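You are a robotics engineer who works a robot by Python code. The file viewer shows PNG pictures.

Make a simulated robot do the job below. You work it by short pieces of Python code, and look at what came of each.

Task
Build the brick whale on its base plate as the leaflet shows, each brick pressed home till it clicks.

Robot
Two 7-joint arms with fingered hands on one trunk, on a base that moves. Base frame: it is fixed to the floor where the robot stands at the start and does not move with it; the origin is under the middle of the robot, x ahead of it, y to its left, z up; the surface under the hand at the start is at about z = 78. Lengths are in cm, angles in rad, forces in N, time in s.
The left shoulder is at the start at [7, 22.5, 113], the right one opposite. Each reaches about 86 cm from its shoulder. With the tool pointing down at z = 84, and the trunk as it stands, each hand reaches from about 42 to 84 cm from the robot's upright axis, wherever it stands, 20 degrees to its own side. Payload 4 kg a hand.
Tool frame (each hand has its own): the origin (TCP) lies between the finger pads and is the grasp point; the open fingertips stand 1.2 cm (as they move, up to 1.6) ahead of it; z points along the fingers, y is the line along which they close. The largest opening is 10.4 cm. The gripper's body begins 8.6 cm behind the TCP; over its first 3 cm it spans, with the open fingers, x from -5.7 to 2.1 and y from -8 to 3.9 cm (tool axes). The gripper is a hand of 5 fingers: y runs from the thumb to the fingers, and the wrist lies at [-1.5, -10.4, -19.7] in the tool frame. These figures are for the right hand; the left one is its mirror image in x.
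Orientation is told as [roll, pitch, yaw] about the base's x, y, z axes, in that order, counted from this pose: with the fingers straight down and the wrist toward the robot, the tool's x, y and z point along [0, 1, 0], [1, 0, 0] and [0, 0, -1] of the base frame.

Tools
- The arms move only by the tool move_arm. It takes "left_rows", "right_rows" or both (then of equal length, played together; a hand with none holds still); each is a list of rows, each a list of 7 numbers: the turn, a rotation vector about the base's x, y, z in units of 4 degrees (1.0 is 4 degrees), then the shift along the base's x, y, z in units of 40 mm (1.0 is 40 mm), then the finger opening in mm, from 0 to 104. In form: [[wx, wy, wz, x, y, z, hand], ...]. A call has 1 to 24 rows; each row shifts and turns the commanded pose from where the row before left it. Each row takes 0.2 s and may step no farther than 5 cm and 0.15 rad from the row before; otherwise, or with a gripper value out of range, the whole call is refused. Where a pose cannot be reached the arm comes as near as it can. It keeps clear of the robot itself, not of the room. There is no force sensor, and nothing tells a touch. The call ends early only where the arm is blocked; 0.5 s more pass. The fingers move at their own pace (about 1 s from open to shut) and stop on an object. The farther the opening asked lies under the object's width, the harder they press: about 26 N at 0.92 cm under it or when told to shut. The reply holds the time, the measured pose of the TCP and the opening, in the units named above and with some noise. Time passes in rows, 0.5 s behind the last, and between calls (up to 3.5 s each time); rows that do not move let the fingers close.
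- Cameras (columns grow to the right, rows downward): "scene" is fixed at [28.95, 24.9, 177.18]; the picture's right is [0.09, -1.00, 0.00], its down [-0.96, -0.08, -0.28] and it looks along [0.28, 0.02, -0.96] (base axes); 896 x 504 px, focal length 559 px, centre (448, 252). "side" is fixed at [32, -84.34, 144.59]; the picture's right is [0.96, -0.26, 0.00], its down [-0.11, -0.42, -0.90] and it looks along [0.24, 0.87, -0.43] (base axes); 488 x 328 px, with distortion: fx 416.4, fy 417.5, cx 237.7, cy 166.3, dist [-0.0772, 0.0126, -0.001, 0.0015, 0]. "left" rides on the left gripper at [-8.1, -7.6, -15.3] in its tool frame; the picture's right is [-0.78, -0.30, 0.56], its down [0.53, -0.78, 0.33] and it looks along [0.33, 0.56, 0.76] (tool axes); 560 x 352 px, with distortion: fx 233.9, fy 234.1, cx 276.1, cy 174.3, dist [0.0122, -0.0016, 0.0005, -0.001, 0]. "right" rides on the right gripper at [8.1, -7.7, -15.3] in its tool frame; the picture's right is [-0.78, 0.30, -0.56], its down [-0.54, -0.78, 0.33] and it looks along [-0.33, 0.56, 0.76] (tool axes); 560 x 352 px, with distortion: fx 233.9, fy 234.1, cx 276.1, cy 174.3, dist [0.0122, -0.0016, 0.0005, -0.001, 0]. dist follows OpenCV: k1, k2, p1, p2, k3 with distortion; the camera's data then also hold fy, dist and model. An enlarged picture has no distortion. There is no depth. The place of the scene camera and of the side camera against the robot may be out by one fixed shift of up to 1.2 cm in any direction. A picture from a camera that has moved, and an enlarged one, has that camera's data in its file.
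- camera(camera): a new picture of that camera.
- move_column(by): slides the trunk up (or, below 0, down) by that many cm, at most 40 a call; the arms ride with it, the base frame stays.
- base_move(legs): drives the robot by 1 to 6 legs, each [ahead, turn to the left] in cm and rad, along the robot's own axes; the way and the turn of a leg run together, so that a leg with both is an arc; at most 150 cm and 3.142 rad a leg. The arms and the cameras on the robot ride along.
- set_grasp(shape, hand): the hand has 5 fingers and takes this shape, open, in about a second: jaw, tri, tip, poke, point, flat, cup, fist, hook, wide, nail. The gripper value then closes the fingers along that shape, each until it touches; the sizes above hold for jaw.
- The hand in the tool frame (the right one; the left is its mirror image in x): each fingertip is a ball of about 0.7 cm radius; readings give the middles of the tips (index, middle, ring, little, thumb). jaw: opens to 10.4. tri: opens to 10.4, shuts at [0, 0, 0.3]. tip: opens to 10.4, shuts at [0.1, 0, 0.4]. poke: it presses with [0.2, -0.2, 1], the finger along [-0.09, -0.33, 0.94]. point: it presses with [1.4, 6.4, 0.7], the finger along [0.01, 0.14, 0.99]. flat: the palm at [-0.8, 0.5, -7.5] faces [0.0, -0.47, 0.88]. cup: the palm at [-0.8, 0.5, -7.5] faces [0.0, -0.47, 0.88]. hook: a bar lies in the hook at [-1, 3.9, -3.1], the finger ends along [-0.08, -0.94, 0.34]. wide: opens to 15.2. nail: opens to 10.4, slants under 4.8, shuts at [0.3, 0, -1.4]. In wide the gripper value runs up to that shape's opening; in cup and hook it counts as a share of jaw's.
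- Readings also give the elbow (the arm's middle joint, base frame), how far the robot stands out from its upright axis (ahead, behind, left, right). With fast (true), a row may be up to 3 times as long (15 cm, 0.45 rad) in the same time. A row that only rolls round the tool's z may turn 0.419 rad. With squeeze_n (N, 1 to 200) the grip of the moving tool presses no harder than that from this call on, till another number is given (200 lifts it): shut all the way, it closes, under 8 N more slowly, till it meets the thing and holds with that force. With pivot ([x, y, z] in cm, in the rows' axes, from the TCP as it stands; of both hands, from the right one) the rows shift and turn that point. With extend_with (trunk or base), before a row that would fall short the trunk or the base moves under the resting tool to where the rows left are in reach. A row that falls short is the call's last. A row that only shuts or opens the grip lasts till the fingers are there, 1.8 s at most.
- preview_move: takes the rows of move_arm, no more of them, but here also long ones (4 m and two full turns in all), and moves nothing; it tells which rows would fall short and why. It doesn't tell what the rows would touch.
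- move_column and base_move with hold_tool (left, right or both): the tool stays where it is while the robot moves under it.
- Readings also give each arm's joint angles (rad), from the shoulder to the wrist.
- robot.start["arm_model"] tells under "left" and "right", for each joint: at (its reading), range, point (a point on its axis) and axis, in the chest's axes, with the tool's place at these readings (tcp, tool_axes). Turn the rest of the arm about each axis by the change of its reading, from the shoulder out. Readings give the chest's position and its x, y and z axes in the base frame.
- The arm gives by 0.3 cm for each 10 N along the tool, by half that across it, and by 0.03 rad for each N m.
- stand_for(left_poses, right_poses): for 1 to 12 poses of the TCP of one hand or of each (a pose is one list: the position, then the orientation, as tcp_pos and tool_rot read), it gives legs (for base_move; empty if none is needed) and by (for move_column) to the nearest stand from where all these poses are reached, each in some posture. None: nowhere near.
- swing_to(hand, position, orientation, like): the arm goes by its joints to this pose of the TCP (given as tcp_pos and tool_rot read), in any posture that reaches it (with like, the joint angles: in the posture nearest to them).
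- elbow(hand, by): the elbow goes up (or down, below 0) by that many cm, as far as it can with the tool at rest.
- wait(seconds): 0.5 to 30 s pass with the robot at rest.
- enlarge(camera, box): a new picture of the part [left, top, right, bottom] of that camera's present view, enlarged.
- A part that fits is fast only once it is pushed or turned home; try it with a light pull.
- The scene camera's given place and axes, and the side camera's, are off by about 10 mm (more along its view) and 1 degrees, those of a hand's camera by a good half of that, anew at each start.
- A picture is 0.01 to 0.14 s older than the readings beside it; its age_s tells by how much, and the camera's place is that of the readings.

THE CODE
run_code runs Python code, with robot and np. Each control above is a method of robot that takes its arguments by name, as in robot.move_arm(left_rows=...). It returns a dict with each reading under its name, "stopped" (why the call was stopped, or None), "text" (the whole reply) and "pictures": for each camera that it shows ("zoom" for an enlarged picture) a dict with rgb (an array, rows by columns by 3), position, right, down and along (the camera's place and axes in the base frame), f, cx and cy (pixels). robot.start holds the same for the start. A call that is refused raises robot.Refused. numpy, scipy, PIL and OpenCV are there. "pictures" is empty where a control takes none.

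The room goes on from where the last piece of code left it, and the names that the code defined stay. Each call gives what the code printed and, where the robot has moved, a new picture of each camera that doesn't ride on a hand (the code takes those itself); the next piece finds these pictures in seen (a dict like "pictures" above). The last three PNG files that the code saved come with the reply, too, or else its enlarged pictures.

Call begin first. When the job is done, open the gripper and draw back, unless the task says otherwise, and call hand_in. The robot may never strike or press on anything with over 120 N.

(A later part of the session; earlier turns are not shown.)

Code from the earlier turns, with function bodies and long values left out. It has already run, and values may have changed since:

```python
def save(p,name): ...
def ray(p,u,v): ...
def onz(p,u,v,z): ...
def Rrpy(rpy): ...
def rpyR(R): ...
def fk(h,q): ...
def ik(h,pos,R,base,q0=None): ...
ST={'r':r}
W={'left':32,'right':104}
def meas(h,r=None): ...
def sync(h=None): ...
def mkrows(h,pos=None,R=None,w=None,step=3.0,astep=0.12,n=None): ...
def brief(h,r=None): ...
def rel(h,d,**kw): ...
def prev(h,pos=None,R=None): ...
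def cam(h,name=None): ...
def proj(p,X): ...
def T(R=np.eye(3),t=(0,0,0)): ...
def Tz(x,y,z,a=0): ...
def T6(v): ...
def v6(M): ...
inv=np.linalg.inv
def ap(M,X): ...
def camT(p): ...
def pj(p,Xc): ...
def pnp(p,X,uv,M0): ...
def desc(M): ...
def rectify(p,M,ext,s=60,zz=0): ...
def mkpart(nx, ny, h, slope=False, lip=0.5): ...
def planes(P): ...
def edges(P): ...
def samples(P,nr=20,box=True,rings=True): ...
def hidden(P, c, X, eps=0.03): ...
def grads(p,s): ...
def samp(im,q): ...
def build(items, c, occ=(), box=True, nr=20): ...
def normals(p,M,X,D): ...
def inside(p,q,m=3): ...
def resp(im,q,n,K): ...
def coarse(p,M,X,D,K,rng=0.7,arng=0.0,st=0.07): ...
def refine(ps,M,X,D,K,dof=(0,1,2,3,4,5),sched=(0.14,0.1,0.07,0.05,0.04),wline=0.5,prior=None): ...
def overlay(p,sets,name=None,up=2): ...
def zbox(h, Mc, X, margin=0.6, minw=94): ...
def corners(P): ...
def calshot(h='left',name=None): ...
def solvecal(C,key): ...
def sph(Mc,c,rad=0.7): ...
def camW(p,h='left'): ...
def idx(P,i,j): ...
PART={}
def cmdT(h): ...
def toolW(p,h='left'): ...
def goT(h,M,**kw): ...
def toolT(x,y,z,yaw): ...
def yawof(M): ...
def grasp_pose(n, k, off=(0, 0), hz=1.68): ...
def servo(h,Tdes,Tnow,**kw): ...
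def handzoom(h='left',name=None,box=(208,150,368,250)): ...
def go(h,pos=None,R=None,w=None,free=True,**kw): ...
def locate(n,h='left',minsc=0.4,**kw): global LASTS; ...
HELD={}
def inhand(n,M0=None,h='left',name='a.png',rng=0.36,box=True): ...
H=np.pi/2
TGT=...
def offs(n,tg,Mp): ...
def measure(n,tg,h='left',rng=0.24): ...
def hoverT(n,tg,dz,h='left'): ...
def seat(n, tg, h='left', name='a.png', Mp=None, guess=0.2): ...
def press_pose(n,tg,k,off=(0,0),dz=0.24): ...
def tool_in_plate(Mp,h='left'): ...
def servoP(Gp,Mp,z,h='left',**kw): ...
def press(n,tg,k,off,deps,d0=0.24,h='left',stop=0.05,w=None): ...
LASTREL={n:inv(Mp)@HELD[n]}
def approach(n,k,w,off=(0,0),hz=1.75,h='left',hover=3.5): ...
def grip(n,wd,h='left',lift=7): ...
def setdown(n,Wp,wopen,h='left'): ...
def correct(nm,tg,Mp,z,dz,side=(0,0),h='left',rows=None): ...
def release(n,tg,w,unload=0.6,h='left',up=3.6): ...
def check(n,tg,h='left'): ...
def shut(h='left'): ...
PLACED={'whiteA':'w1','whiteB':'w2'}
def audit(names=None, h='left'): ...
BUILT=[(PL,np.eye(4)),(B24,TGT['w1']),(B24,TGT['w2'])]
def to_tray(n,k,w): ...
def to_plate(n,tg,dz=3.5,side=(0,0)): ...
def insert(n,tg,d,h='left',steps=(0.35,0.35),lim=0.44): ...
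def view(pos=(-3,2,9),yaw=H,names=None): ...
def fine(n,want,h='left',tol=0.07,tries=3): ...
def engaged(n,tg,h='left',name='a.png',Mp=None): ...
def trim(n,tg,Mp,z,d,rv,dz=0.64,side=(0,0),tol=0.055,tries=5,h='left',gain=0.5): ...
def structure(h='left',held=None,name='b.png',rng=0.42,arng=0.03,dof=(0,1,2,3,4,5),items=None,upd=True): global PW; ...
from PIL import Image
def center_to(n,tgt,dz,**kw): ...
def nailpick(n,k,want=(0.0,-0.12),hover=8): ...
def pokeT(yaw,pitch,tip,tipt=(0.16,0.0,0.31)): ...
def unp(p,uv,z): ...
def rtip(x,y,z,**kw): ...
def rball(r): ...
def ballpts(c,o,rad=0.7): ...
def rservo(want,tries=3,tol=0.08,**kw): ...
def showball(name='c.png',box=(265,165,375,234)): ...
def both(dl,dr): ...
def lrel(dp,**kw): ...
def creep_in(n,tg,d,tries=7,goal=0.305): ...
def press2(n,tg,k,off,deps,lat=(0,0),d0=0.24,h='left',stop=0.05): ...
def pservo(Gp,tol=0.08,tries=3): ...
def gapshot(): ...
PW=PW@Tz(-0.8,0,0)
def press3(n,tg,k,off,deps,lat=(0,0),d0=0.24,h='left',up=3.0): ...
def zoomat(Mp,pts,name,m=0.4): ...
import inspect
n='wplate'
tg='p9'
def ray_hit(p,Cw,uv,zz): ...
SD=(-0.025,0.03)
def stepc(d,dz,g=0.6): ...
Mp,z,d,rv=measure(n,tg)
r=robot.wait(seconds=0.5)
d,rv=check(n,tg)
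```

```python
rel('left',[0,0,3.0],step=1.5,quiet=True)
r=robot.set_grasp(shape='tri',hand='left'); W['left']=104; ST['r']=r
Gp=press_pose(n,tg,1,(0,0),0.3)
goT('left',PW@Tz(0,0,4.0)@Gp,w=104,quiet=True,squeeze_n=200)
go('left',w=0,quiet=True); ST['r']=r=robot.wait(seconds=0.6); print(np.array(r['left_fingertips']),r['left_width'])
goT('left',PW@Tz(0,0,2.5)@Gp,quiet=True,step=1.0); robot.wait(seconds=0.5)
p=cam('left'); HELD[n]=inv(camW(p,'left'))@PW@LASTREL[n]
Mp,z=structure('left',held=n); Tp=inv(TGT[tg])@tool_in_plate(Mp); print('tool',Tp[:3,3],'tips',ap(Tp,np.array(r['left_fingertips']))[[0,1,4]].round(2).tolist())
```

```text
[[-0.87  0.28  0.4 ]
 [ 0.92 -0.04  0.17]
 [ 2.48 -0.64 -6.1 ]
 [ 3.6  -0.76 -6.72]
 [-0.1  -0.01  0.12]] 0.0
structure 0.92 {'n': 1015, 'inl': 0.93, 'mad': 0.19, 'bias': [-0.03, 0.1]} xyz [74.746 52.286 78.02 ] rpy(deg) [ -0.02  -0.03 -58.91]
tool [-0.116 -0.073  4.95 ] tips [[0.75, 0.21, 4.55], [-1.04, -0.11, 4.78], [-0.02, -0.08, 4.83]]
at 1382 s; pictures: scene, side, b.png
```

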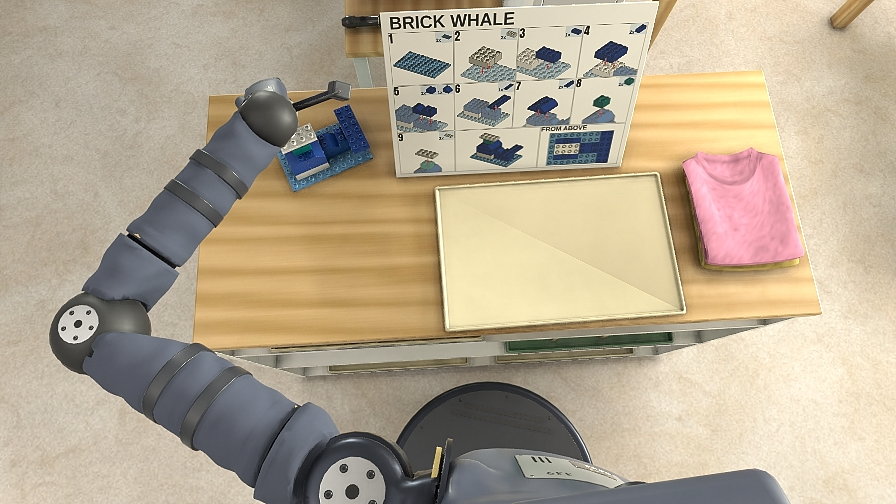

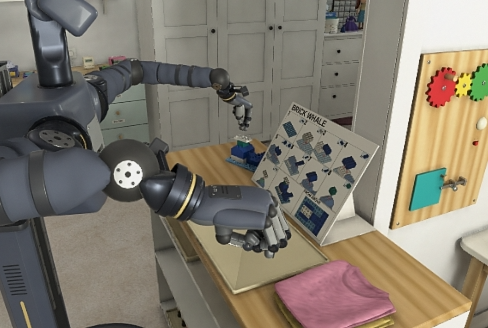

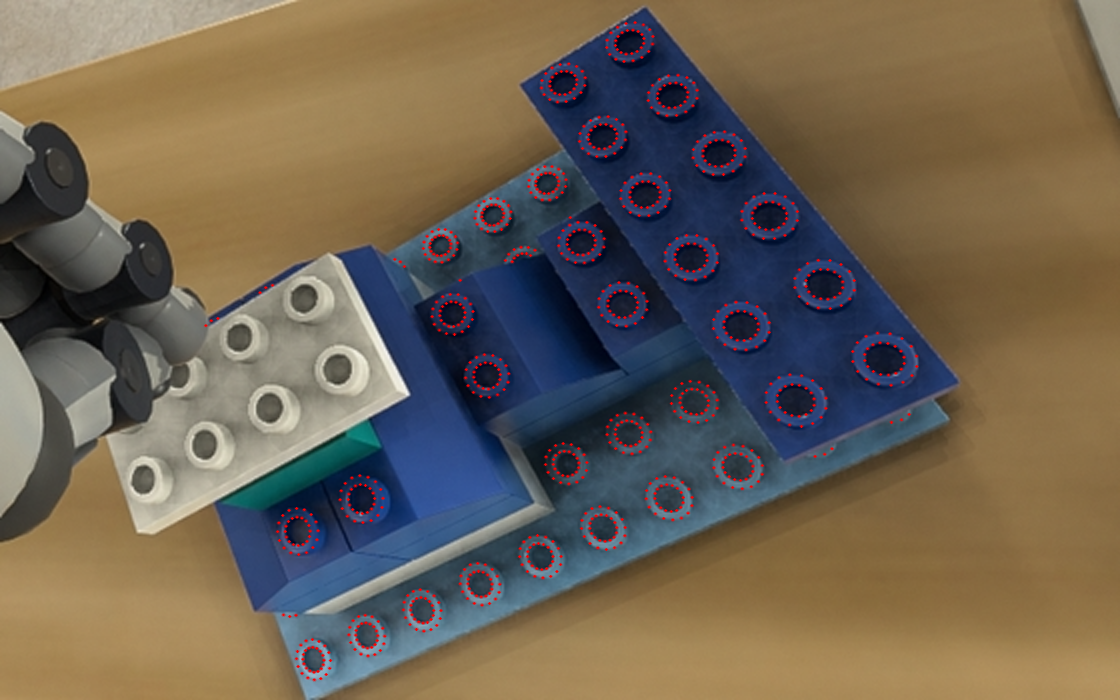

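```python
press3(n,tg,1,(-0.25,-0.15),[0.4,0.8,1.2,1.55],d0=0.3)
d,rv=check(n,tg)
```

```text
structure 0.92 {'n': 1021, 'inl': 0.95, 'mad': 0.18, 'bias': [-0.01, 0.08]} xyz [74.745 52.283 78.015] rpy(deg) [ -0.03  -0.03 -58.91]
structure 0.9 {'n': 1008, 'inl': 0.94, 'mad': 0.18, 'bias': [0.0, 0.08]} xyz [74.76  52.338 78.079] rpy(deg) [ -0.04  -0.04 -59.  ]
err [-0.05  -0.063 -0.215]
structure 0.9 {'n': 1006, 'inl': 0.94, 'mad': 0.17, 'bias': [-0.0, 0.08]} xyz [74.625 52.352 78.142] rpy(deg) [ -0.01   0.04 -59.05]
dep 0.4 tool [-0.241 -0.152  2.265] tips [[0.66, 0.09, 1.8], [-1.15, -0.35, 2.18], [-0.14, -0.16, 2.15]]
structure 0.9 {'n': 1009, 'inl': 0.94, 'mad': 0.18, 'bias': [-0.0, 0.09]} xyz [74.711 52.223 78.056] rpy(deg) [ -0.14   0.06 -59.  ]
dep 0.8 tool [-0.215 -0.231  2.098] tips [[0.69, 0.02, 1.63], [-1.12, -0.43, 2.01], [-0.11, -0.24, 1.98]]
structure 0.91 {'n': 1006, 'inl': 0.94, 'mad': 0.18, 'bias': [-0.0, 0.08]} xyz [74.763 52.264 77.995] rpy(deg) [ -0.03   0.02 -59.03]
dep 1.2 tool [-0.193 -0.222  1.872] tips [[0.71, -0.22, 1.57], [-1.17, -0.47, 1.76], [-0.17, -0.31, 1.71]]
structure 0.88 {'n': 1011, 'inl': 0.94, 'mad': 0.17, 'bias': [0.0, 0.07]} xyz [74.759 52.276 78.112] rpy(deg) [ -0.03   0.07 -59.04]
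dep 1.55 tool [-0.179 -0.105  1.737] tips [[0.78, -0.35, 1.58], [-1.18, -0.48, 1.83], [-0.16, 0.1, 1.77]]
structure 0.9 {'n': 1014, 'inl': 0.94, 'mad': 0.18, 'bias': [-0.02, 0.09]} xyz [74.691 52.373 78.084] rpy(deg) [ -0.02   0.04 -58.93]
wplate in hand 0.72 {'n': 487, 'inl': 0.75, 'mad': 0.21, 'bias': [-0.0, 0.19]} xyz [ 0.263 -0.315 -5.266] rpy(deg) [  0.63   0.44 -89.72]
  OFFSET (plate axes) cm [-0.011  0.021 -0.027] deg [0.45 0.24 0.11]
at 1393 s; pictures: scene, side, c.png, b.png, a.png
```

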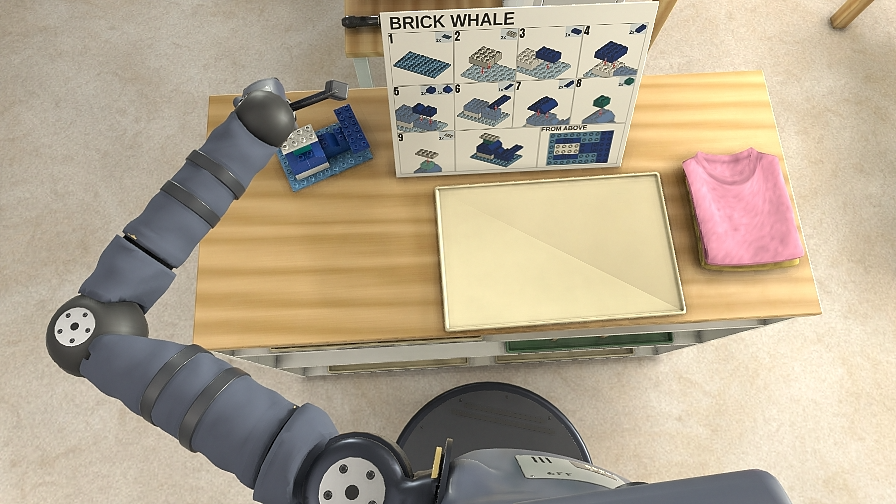

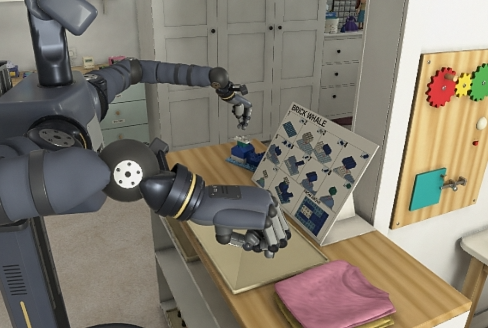

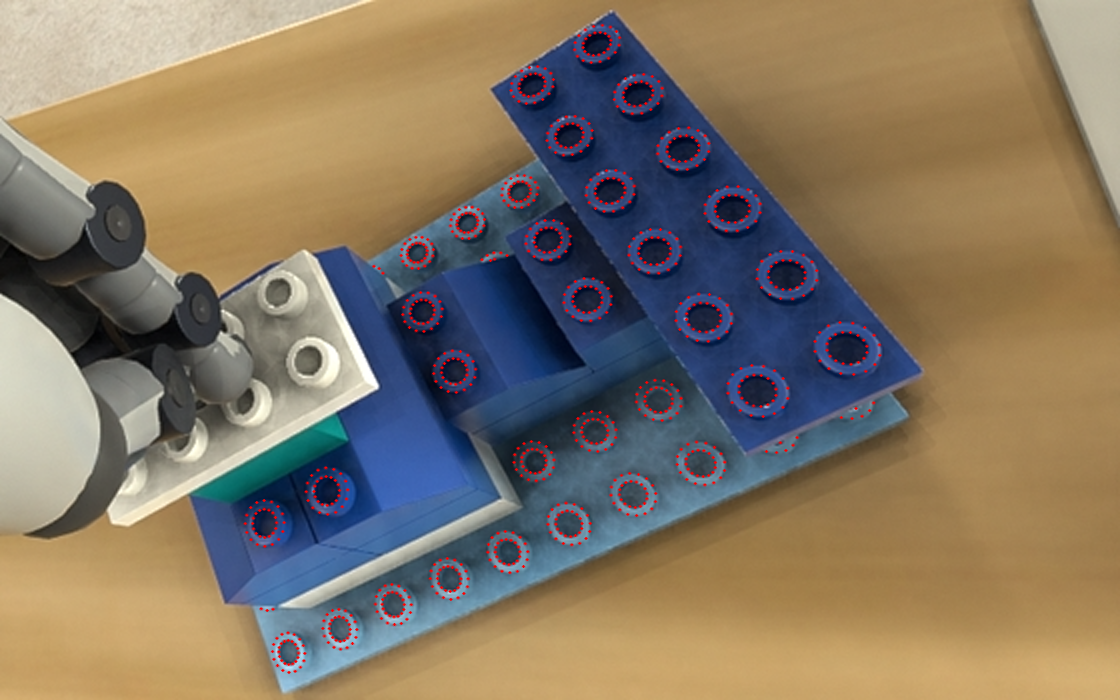

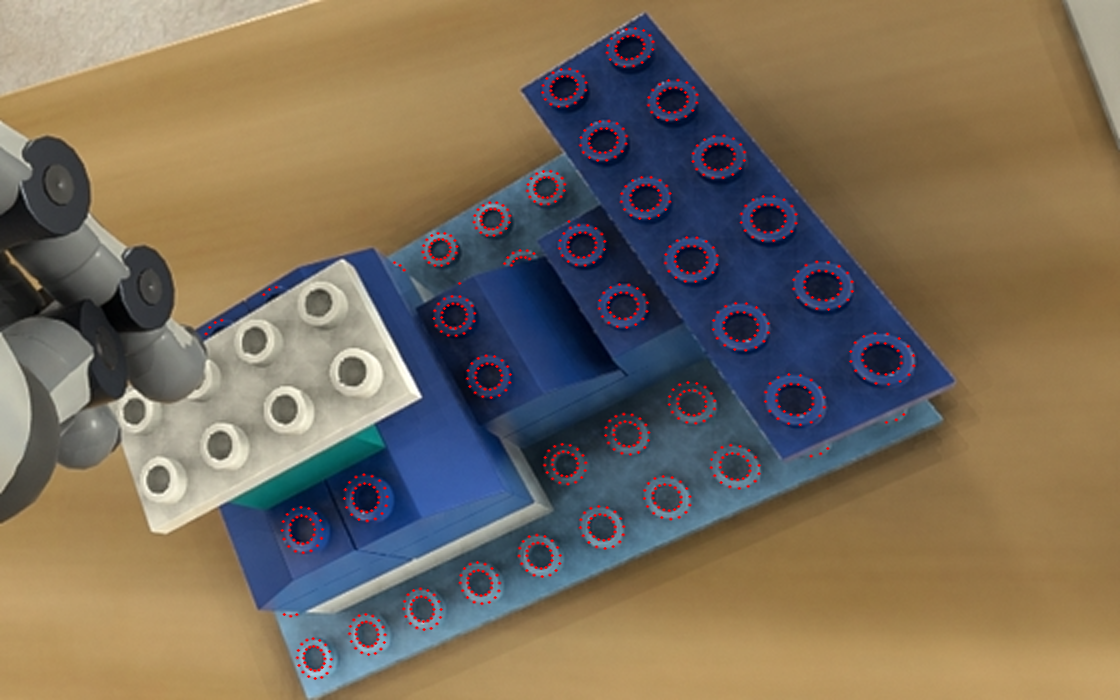

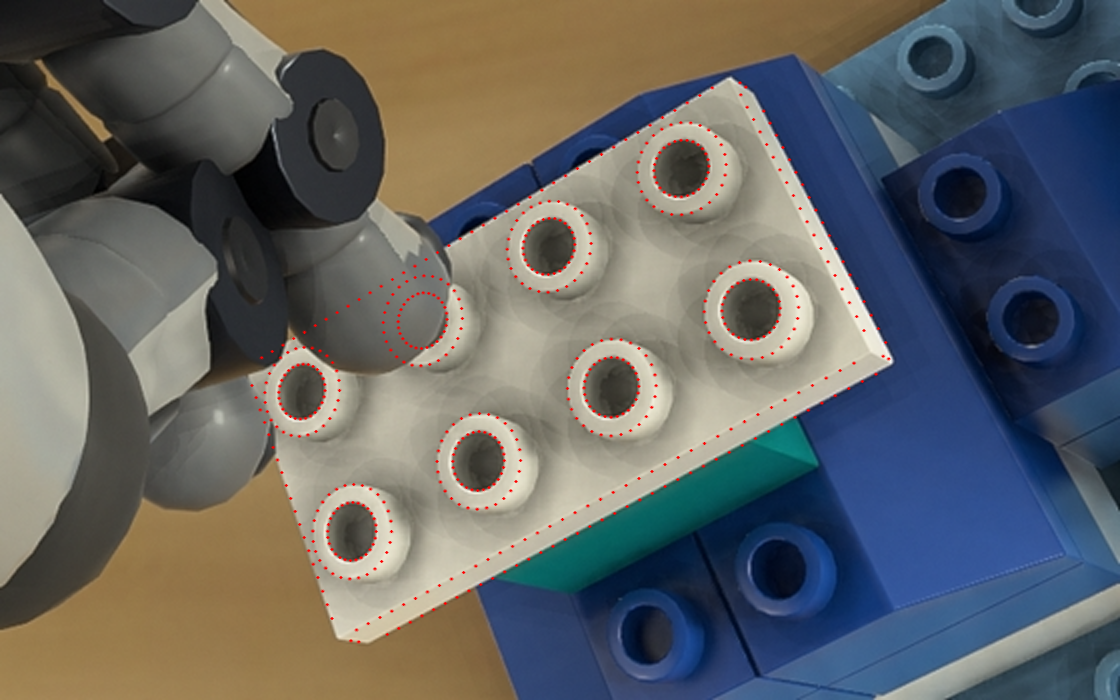

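```python
PLACED[n]=tg; BUILT.append((PART[n],TGT[tg]))
rel('left',[0,0,3.0],step=1.5,quiet=True); go('left',w=80,quiet=True); r=robot.wait(seconds=0.5); print(np.array(r['left_fingertips']))
out=view(pos=(-3,2,14.5),yaw=H,names=['slope2','blue22','bplate','slopeB','slopeA','wplate'])
z=robot.enlarge(camera='side',box=[205,125,290,182]); Image.fromarray(z['pictures']['zoom']['rgb']).save('b.png')
```

```text
[[-0.98  4.73  0.37]
 [ 0.94  4.7   0.38]
 [ 2.52 -0.7  -5.53]
 [ 3.63 -0.81 -6.19]
 [ 0.03 -4.73  0.21]]
plate 0.85 {'n': 484, 'inl': 0.93, 'mad': 0.21, 'bias': [-0.04, 0.16]} xyz [74.77  52.214 77.996] rpy(deg) [  0.44  -0.07 -59.07]
   slope2 s5 d [-0.016  0.04  -0.049] deg [-0.45  0.5   0.  ] 213 0.91
   blue22 b5 d [-0.001  0.013 -0.01 ] deg [-0.74 -0.01  0.03] 159 0.87
   bplate p6 d [ 0.     0.055 -0.034] deg [-0.2   0.91  0.16] 913 0.96
   slopeB s7a d [0.036 0.051 0.009] deg [-0.15 -0.31  0.34] 157 0.62
   slopeA s7b d [-0.45   0.245 -0.218] deg [ 5.25 10.99 -0.48] 168 0.5
   wplate p9 d [ 0.014  0.087 -0.015] deg [-0.12  0.29  0.14] 480 0.74
at 1398 s; pictures: scene, side, a.png, b.png
```

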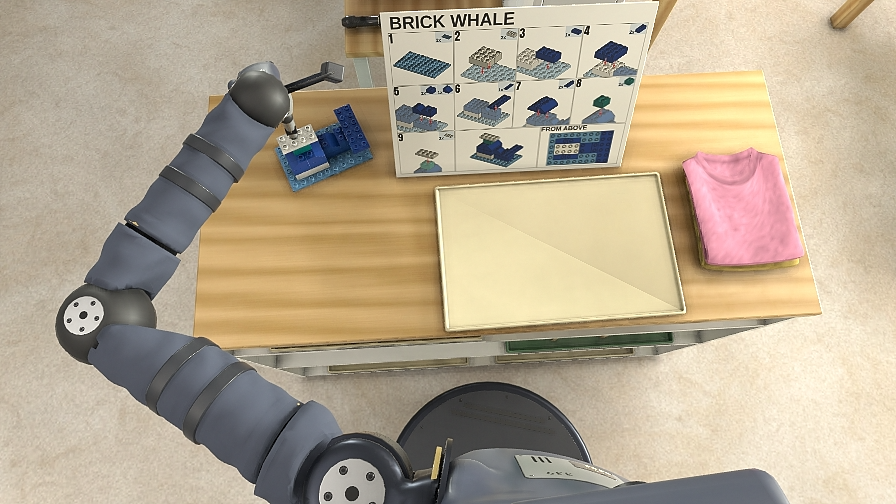

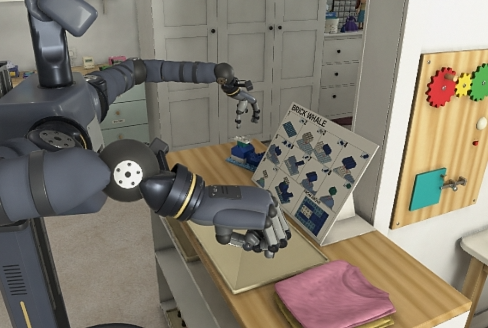

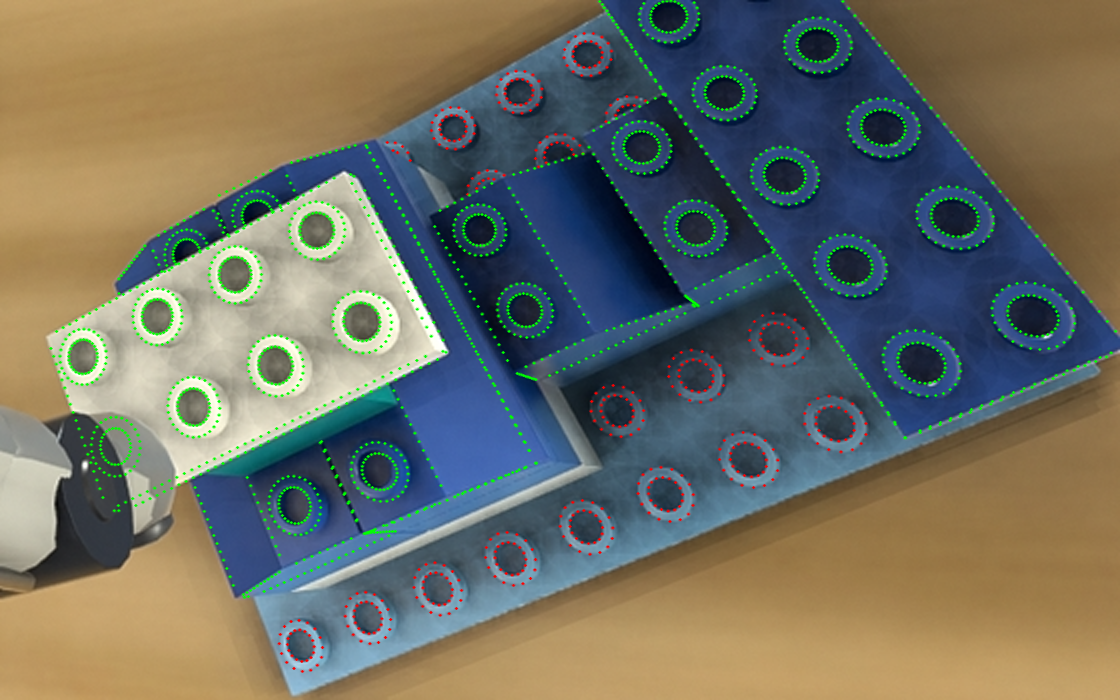

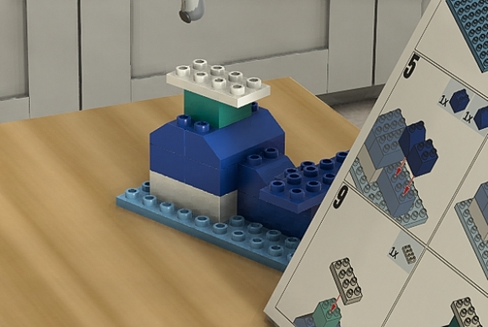

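```python
go('left',[62,44,93],0.4,w=70,quiet=True)
go('left',[60,45,84.5],0.25,quiet=True); robot.wait(seconds=0.7)
p=cam('left'); Image.fromarray(p['rgb']).save('c.png')
Mp=inv(camW(p,'left'))@PW
zoomat(Mp,np.array([[-7.5,-4,0],[1,-4,0],[-7.5,0,9.6],[1,0,9.6]]),'a.png')
zoomat(Mp,np.array([[-1,-4,0],[8.5,-5,0],[-1,0,6],[8.5,0,6]]),'b.png');
```

```text
at 1402 s; pictures: scene, side, c.png, a.png, b.png
```

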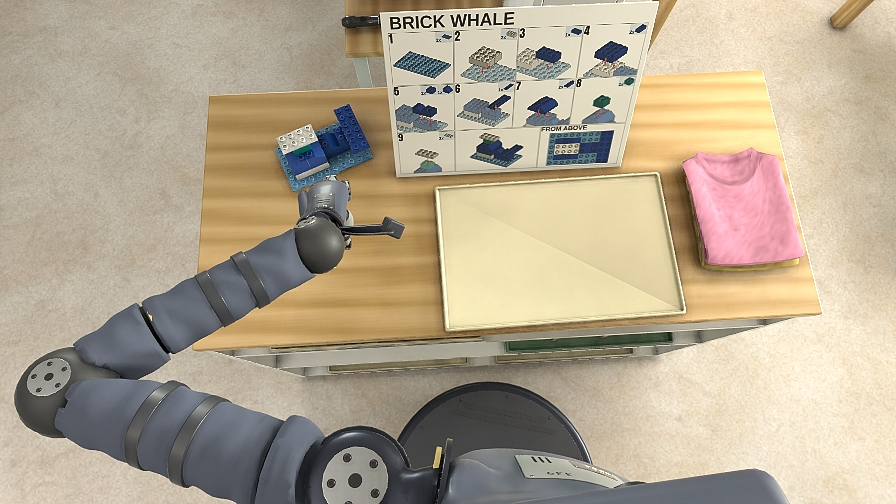

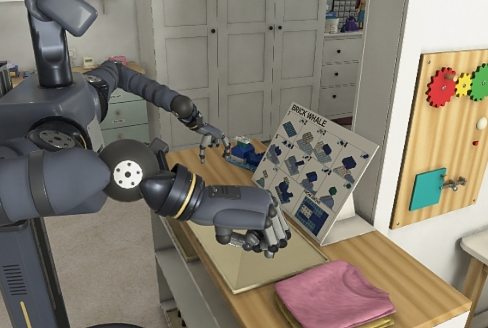

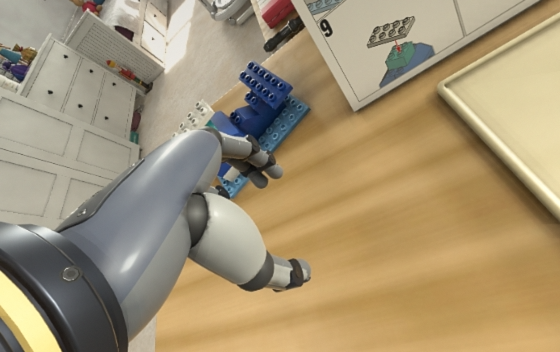

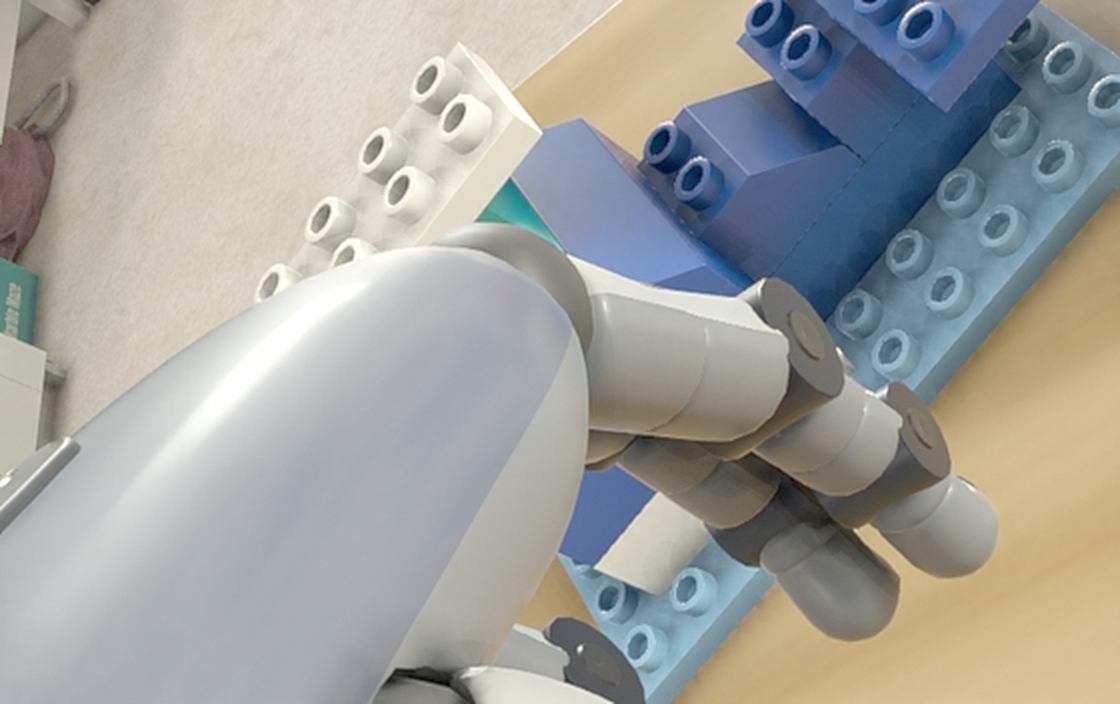

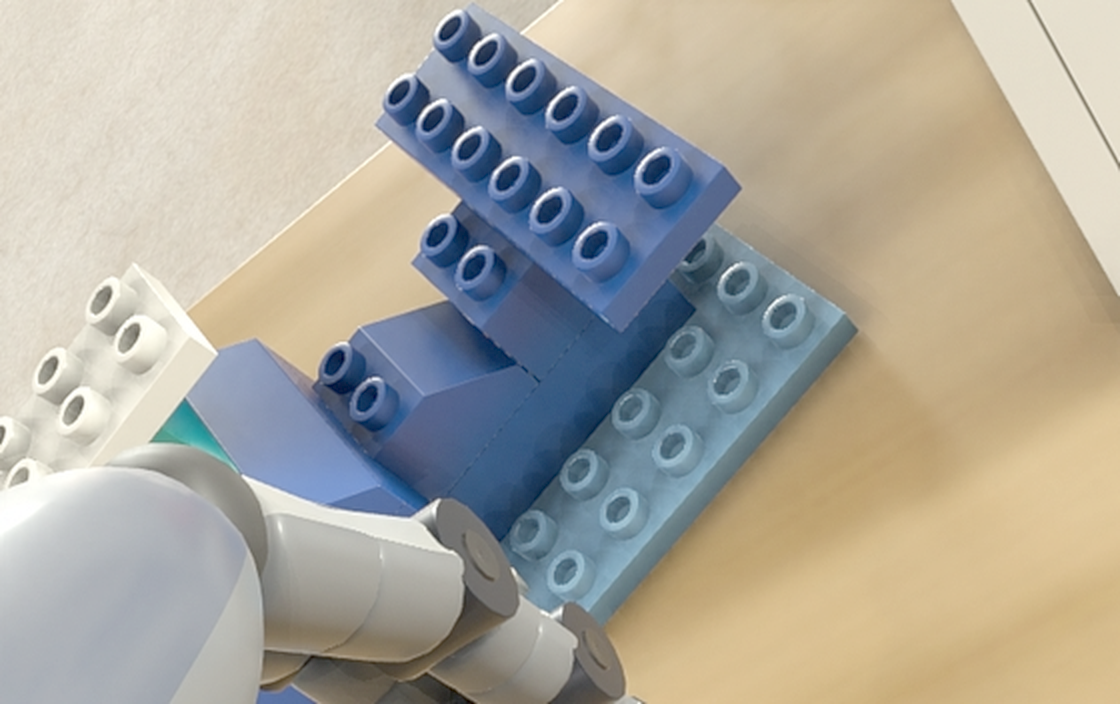

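```python
go('left',[56,56,84.0],0.35,quiet=True); robot.wait(seconds=0.7)
p=cam('left'); Image.fromarray(p['rgb']).save('c.png')
Mp=inv(camW(p,'left'))@PW
zoomat(Mp,np.array([[-7,-3.5,0],[0.5,-3.5,0],[-7,0,9.4],[0.5,0,9.4]]),'a.png',m=0.2)
zoomat(Mp,np.array([[-6.6,-3.3,3.6],[0.2,-3.3,3.6],[-6.6,0,9.4],[0.2,0,9.4]]),'b.png',m=0.1);
```

```text
at 1404 s; pictures: scene, side, c.png, a.png, b.png
```

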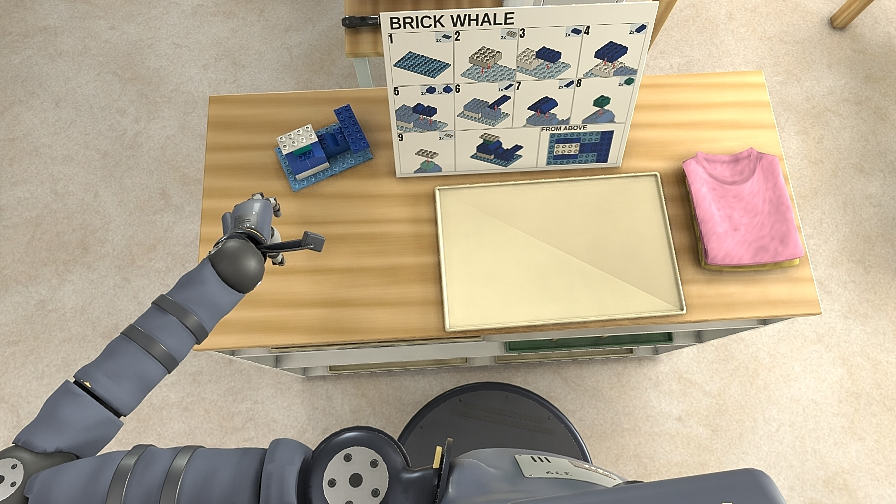

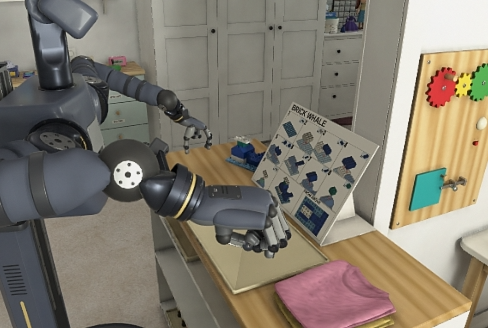

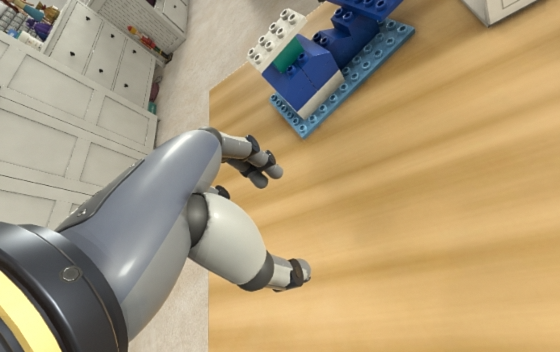

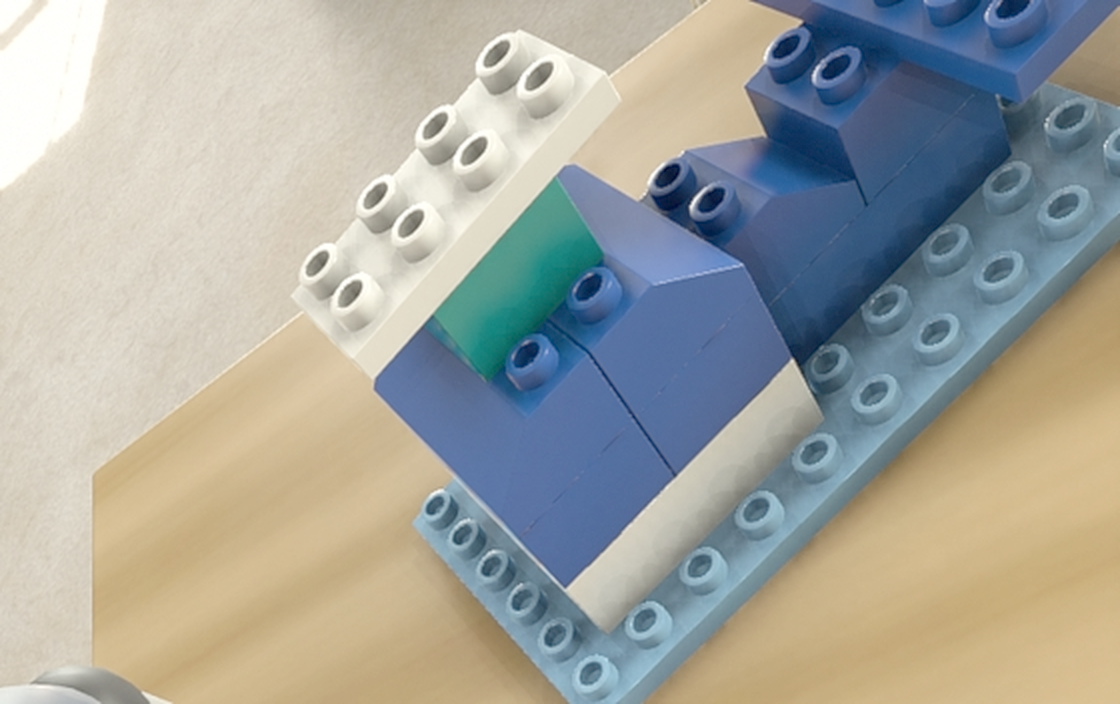

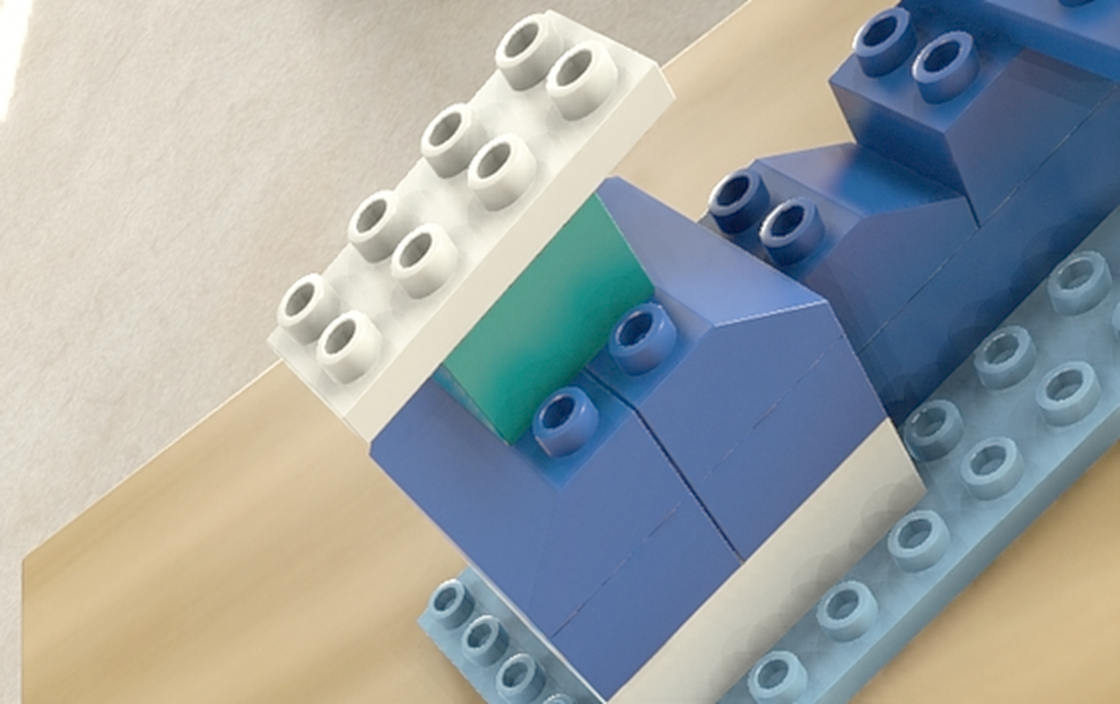

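```python
go('left',[58,52,93],0.45,quiet=True)
Gp=press_pose(n,tg,1,(-0.1,0.05),0.0)
goT('left',PW@Tz(0,0,4.5)@Gp,quiet=True); go('left',w=0,quiet=True); r=robot.wait(seconds=0.6); print(np.array(r['left_fingertips']))
goT('left',PW@Tz(0,0,2.8)@Gp,quiet=True,step=1.0); robot.wait(seconds=0.5)
d0_,rv0_=check(n,tg)
press3(n,tg,1,(-0.1,0.05),[0.7,1.3,1.8],d0=0.0)
d,rv=check(n,tg); print('change',d-d0_,rv-rv0_)
```

```text
[[-0.82 -0.18  0.22]
 [ 0.97 -0.72 -0.23]
 [ 2.47 -0.75 -6.39]
 [ 3.61 -0.66 -6.79]
 [ 0.03  1.01 -0.33]]
structure 0.84 {'n': 1251, 'inl': 0.91, 'mad': 0.18, 'bias': [0.01, 0.08]} xyz [74.688 52.299 77.952] rpy(deg) [ -0.16   0.06 -58.92]
wplate in hand 0.74 {'n': 499, 'inl': 0.78, 'mad': 0.21, 'bias': [0.02, 0.18]} xyz [ 0.043 -0.392 -5.066] rpy(deg) [  0.34   0.38 -89.85]
  OFFSET (plate axes) cm [-0.013  0.005 -0.014] deg [0.5  0.2  0.13]
structure 0.88 {'n': 1255, 'inl': 0.91, 'mad': 0.19, 'bias': [-0.0, 0.09]} xyz [74.687 52.301 77.954] rpy(deg) [ -0.16   0.06 -58.91]
structure 0.81 {'n': 1173, 'inl': 0.86, 'mad': 0.19, 'bias': [0.01, 0.07]} xyz [74.817 52.219 78.031] rpy(deg) [ -0.11  -0.01 -59.03]
err [-0.11   0.115 -0.197]
structure 0.83 {'n': 1180, 'inl': 0.87, 'mad': 0.19, 'bias': [0.01, 0.09]} xyz [74.697 52.135 78.082] rpy(deg) [ -0.19  -0.03 -58.9 ]
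err [ 0.025 -0.072 -0.008]
structure 0.79 {'n': 1140, 'inl': 0.83, 'mad': 0.19, 'bias': [-0.0, 0.1]} xyz [74.857 52.382 78.026] rpy(deg) [ -0.1    0.05 -59.13]
dep 0.7 tool [-0.154 -0.087  1.77 ] tips [[0.7, -0.12, 1.52], [-1.11, -0.93, 2.01], [-0.22, 0.6, 1.93]]
structure 0.79 {'n': 1135, 'inl': 0.84, 'mad': 0.19, 'bias': [-0.02, 0.08]} xyz [74.945 52.291 78.004] rpy(deg) [ -0.17   0.07 -59.16]
dep 1.3 tool [-0.086 -0.136  1.769] tips [[0.76, -0.16, 1.52], [-1.05, -0.98, 2.0], [-0.15, 0.55, 1.93]]
structure 0.75 {'n': 1129, 'inl': 0.83, 'mad': 0.19, 'bias': [0.01, 0.08]} xyz [74.813 52.404 78.052] rpy(deg) [ -0.2    0.13 -59.03]
dep 1.8 tool [ 0.05  -0.093  1.726] tips [[0.77, -0.26, 1.42], [-0.94, -0.89, 2.1], [-0.04, 0.66, 1.95]]
structure 0.86 {'n': 1234, 'inl': 0.9, 'mad': 0.19, 'bias': [-0.0, 0.08]} xyz [74.611 52.394 78.067] rpy(deg) [ -0.1    0.1  -59.06]
wplate in hand 0.67 {'n': 470, 'inl': 0.73, 'mad': 0.21, 'bias': [0.0, 0.18]} xyz [ 0.086  0.043 -4.98 ] rpy(deg) [  0.86   0.12 -89.95]
  OFFSET (plate axes) cm [-0.016  0.011 -0.024] deg [0.54 0.22 0.12]
change [-0.003  0.006 -0.01 ] [ 0.041  0.023 -0.007]
at 1423 s; pictures: scene, side, c.png, b.png, a.png
```

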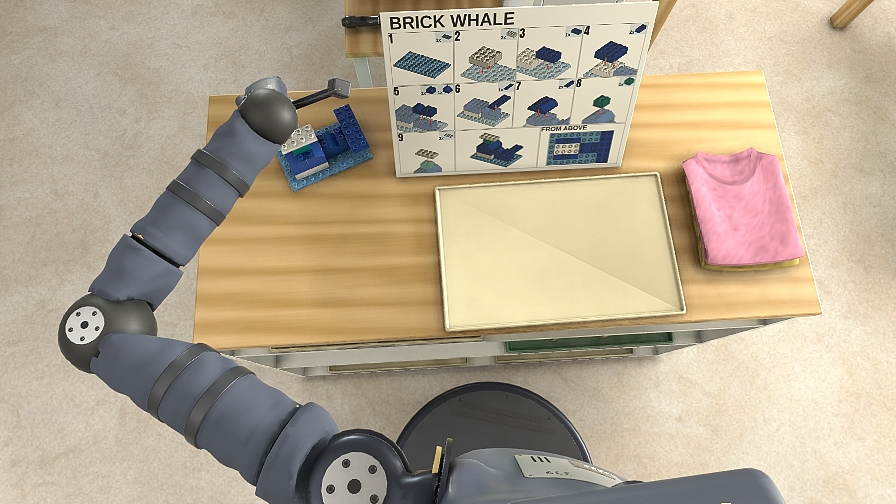

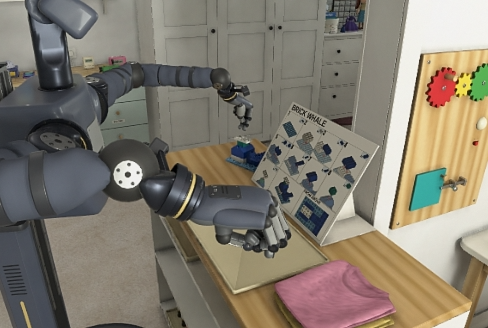

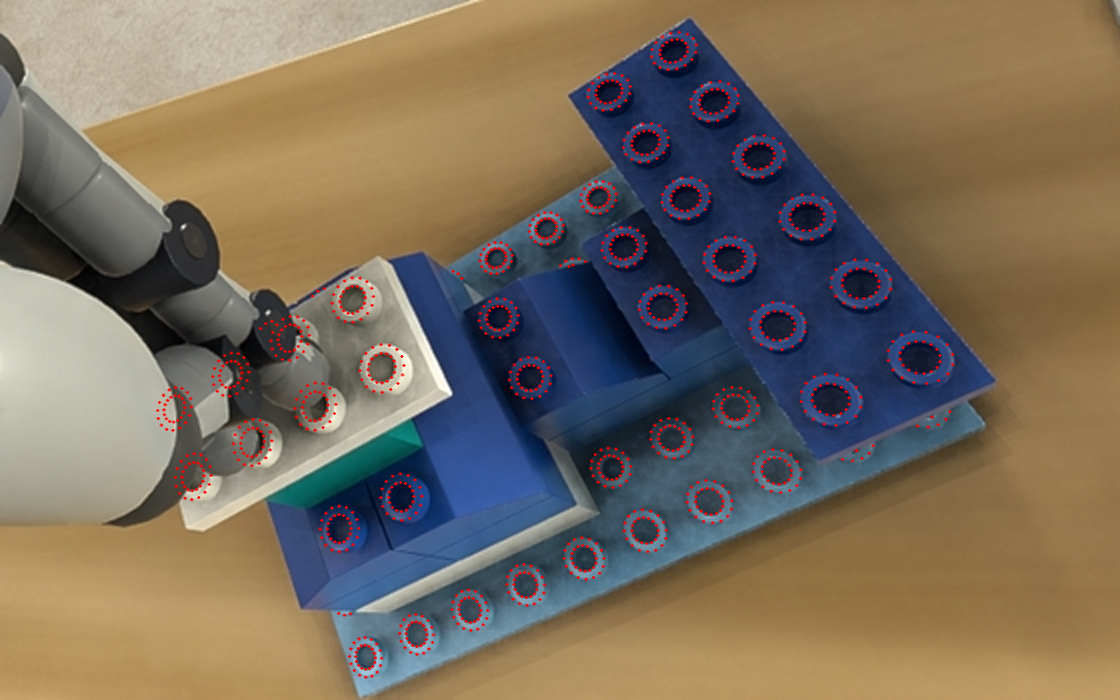

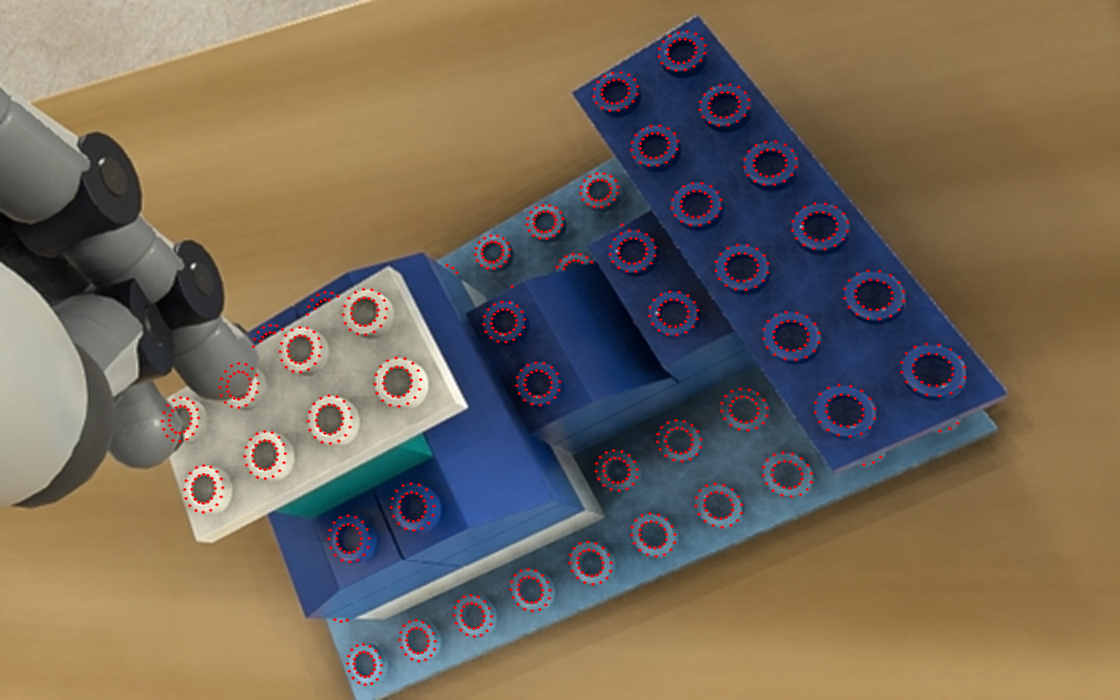

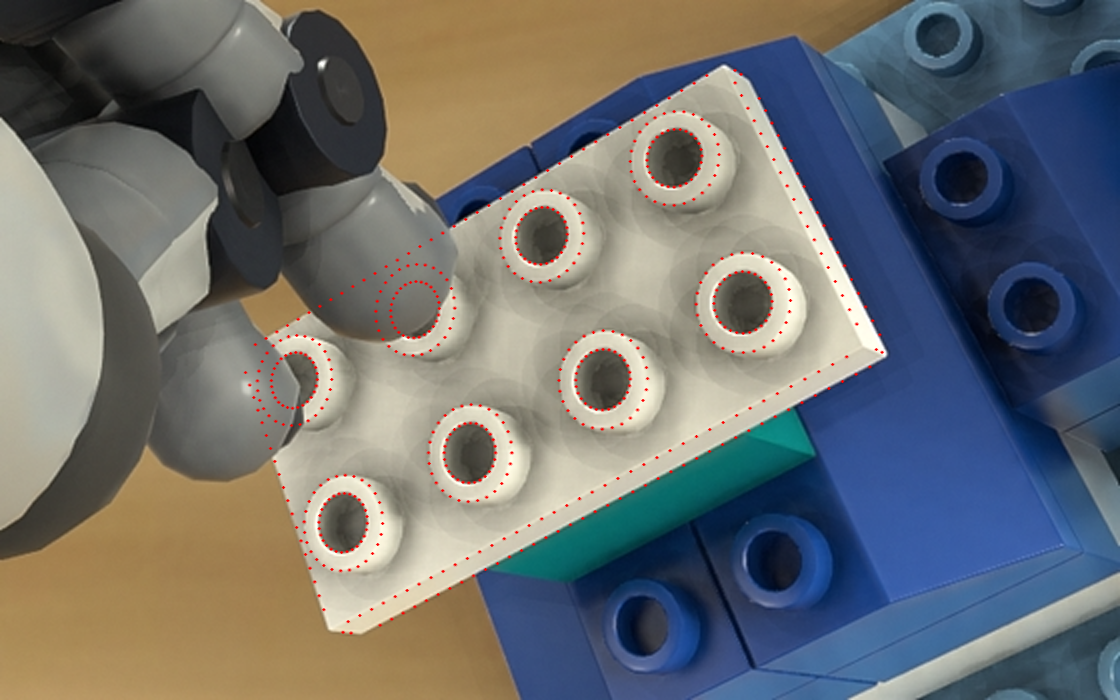

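```python
rel('left',[0,0,5.0],step=1.5,quiet=True); go('left',w=80,quiet=True); robot.wait(seconds=0.5)
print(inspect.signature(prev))
Tv=PW@toolT(-9,17,13,0.0); print(Tv[:3,3],rpyR(Tv[:3,:3]))
c=Tv[:3,3].copy(); c[2]=95
print(prev('left',c,Tv[:3,:3]))
```

```text
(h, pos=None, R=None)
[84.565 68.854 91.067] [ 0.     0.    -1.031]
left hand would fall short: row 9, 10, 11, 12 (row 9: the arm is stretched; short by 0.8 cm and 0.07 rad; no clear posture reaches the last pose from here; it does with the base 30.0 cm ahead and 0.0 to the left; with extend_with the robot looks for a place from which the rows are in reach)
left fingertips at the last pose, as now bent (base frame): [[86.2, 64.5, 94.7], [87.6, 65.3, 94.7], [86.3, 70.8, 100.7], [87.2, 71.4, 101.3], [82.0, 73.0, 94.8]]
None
at 1426 s; pictures: scene, side
```

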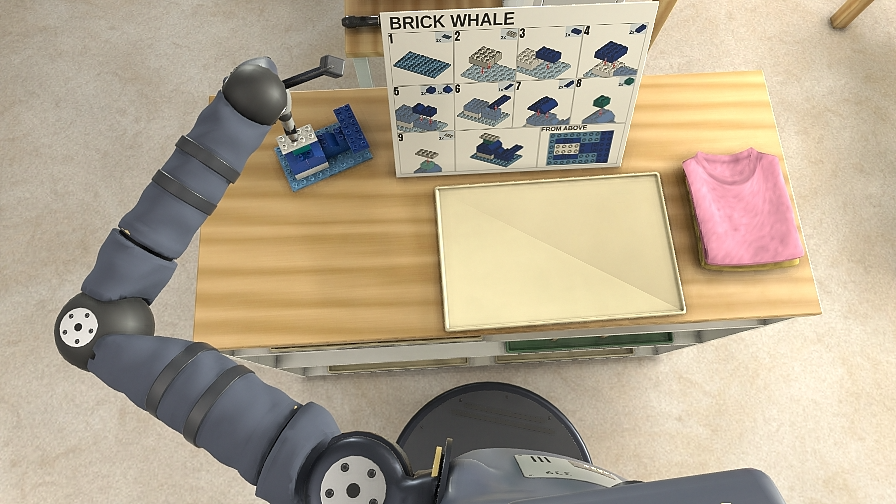

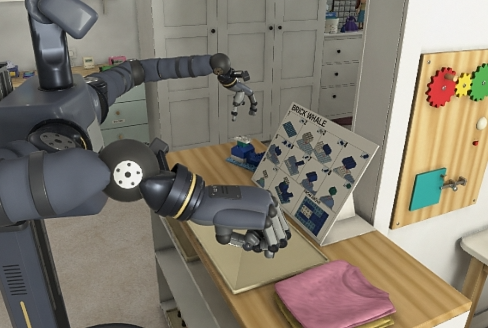

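```python
go('left',[66,66,95],-0.2,quiet=True)
prev('left',[67,70,87],-0.75)
try:
    go('left',[67,70,87],-0.75,quiet=True)
except Exception as e: print(e)
robot.wait(seconds=0.7)
p=cam('left'); Image.fromarray(p['rgb']).save('c.png')
Mp=inv(camW(p,'left'))@PW
zoomat(Mp,np.array([[-7,-3.5,0],[-7,3.5,0],[-6.6,-2,9.4],[-6.6,2,9.4],[0,0,9.4]]),'a.png',m=0.2)
```

```text
every row is in reach
left fingertips at the last pose, as now bent (base frame): [[69.8, 66.3, 86.6], [70.9, 67.4, 86.6], [68.1, 72.3, 92.6], [68.8, 73.2, 93.2], [63.4, 73.3, 86.7]]
at 1430 s; pictures: scene, side, c.png, a.png
```

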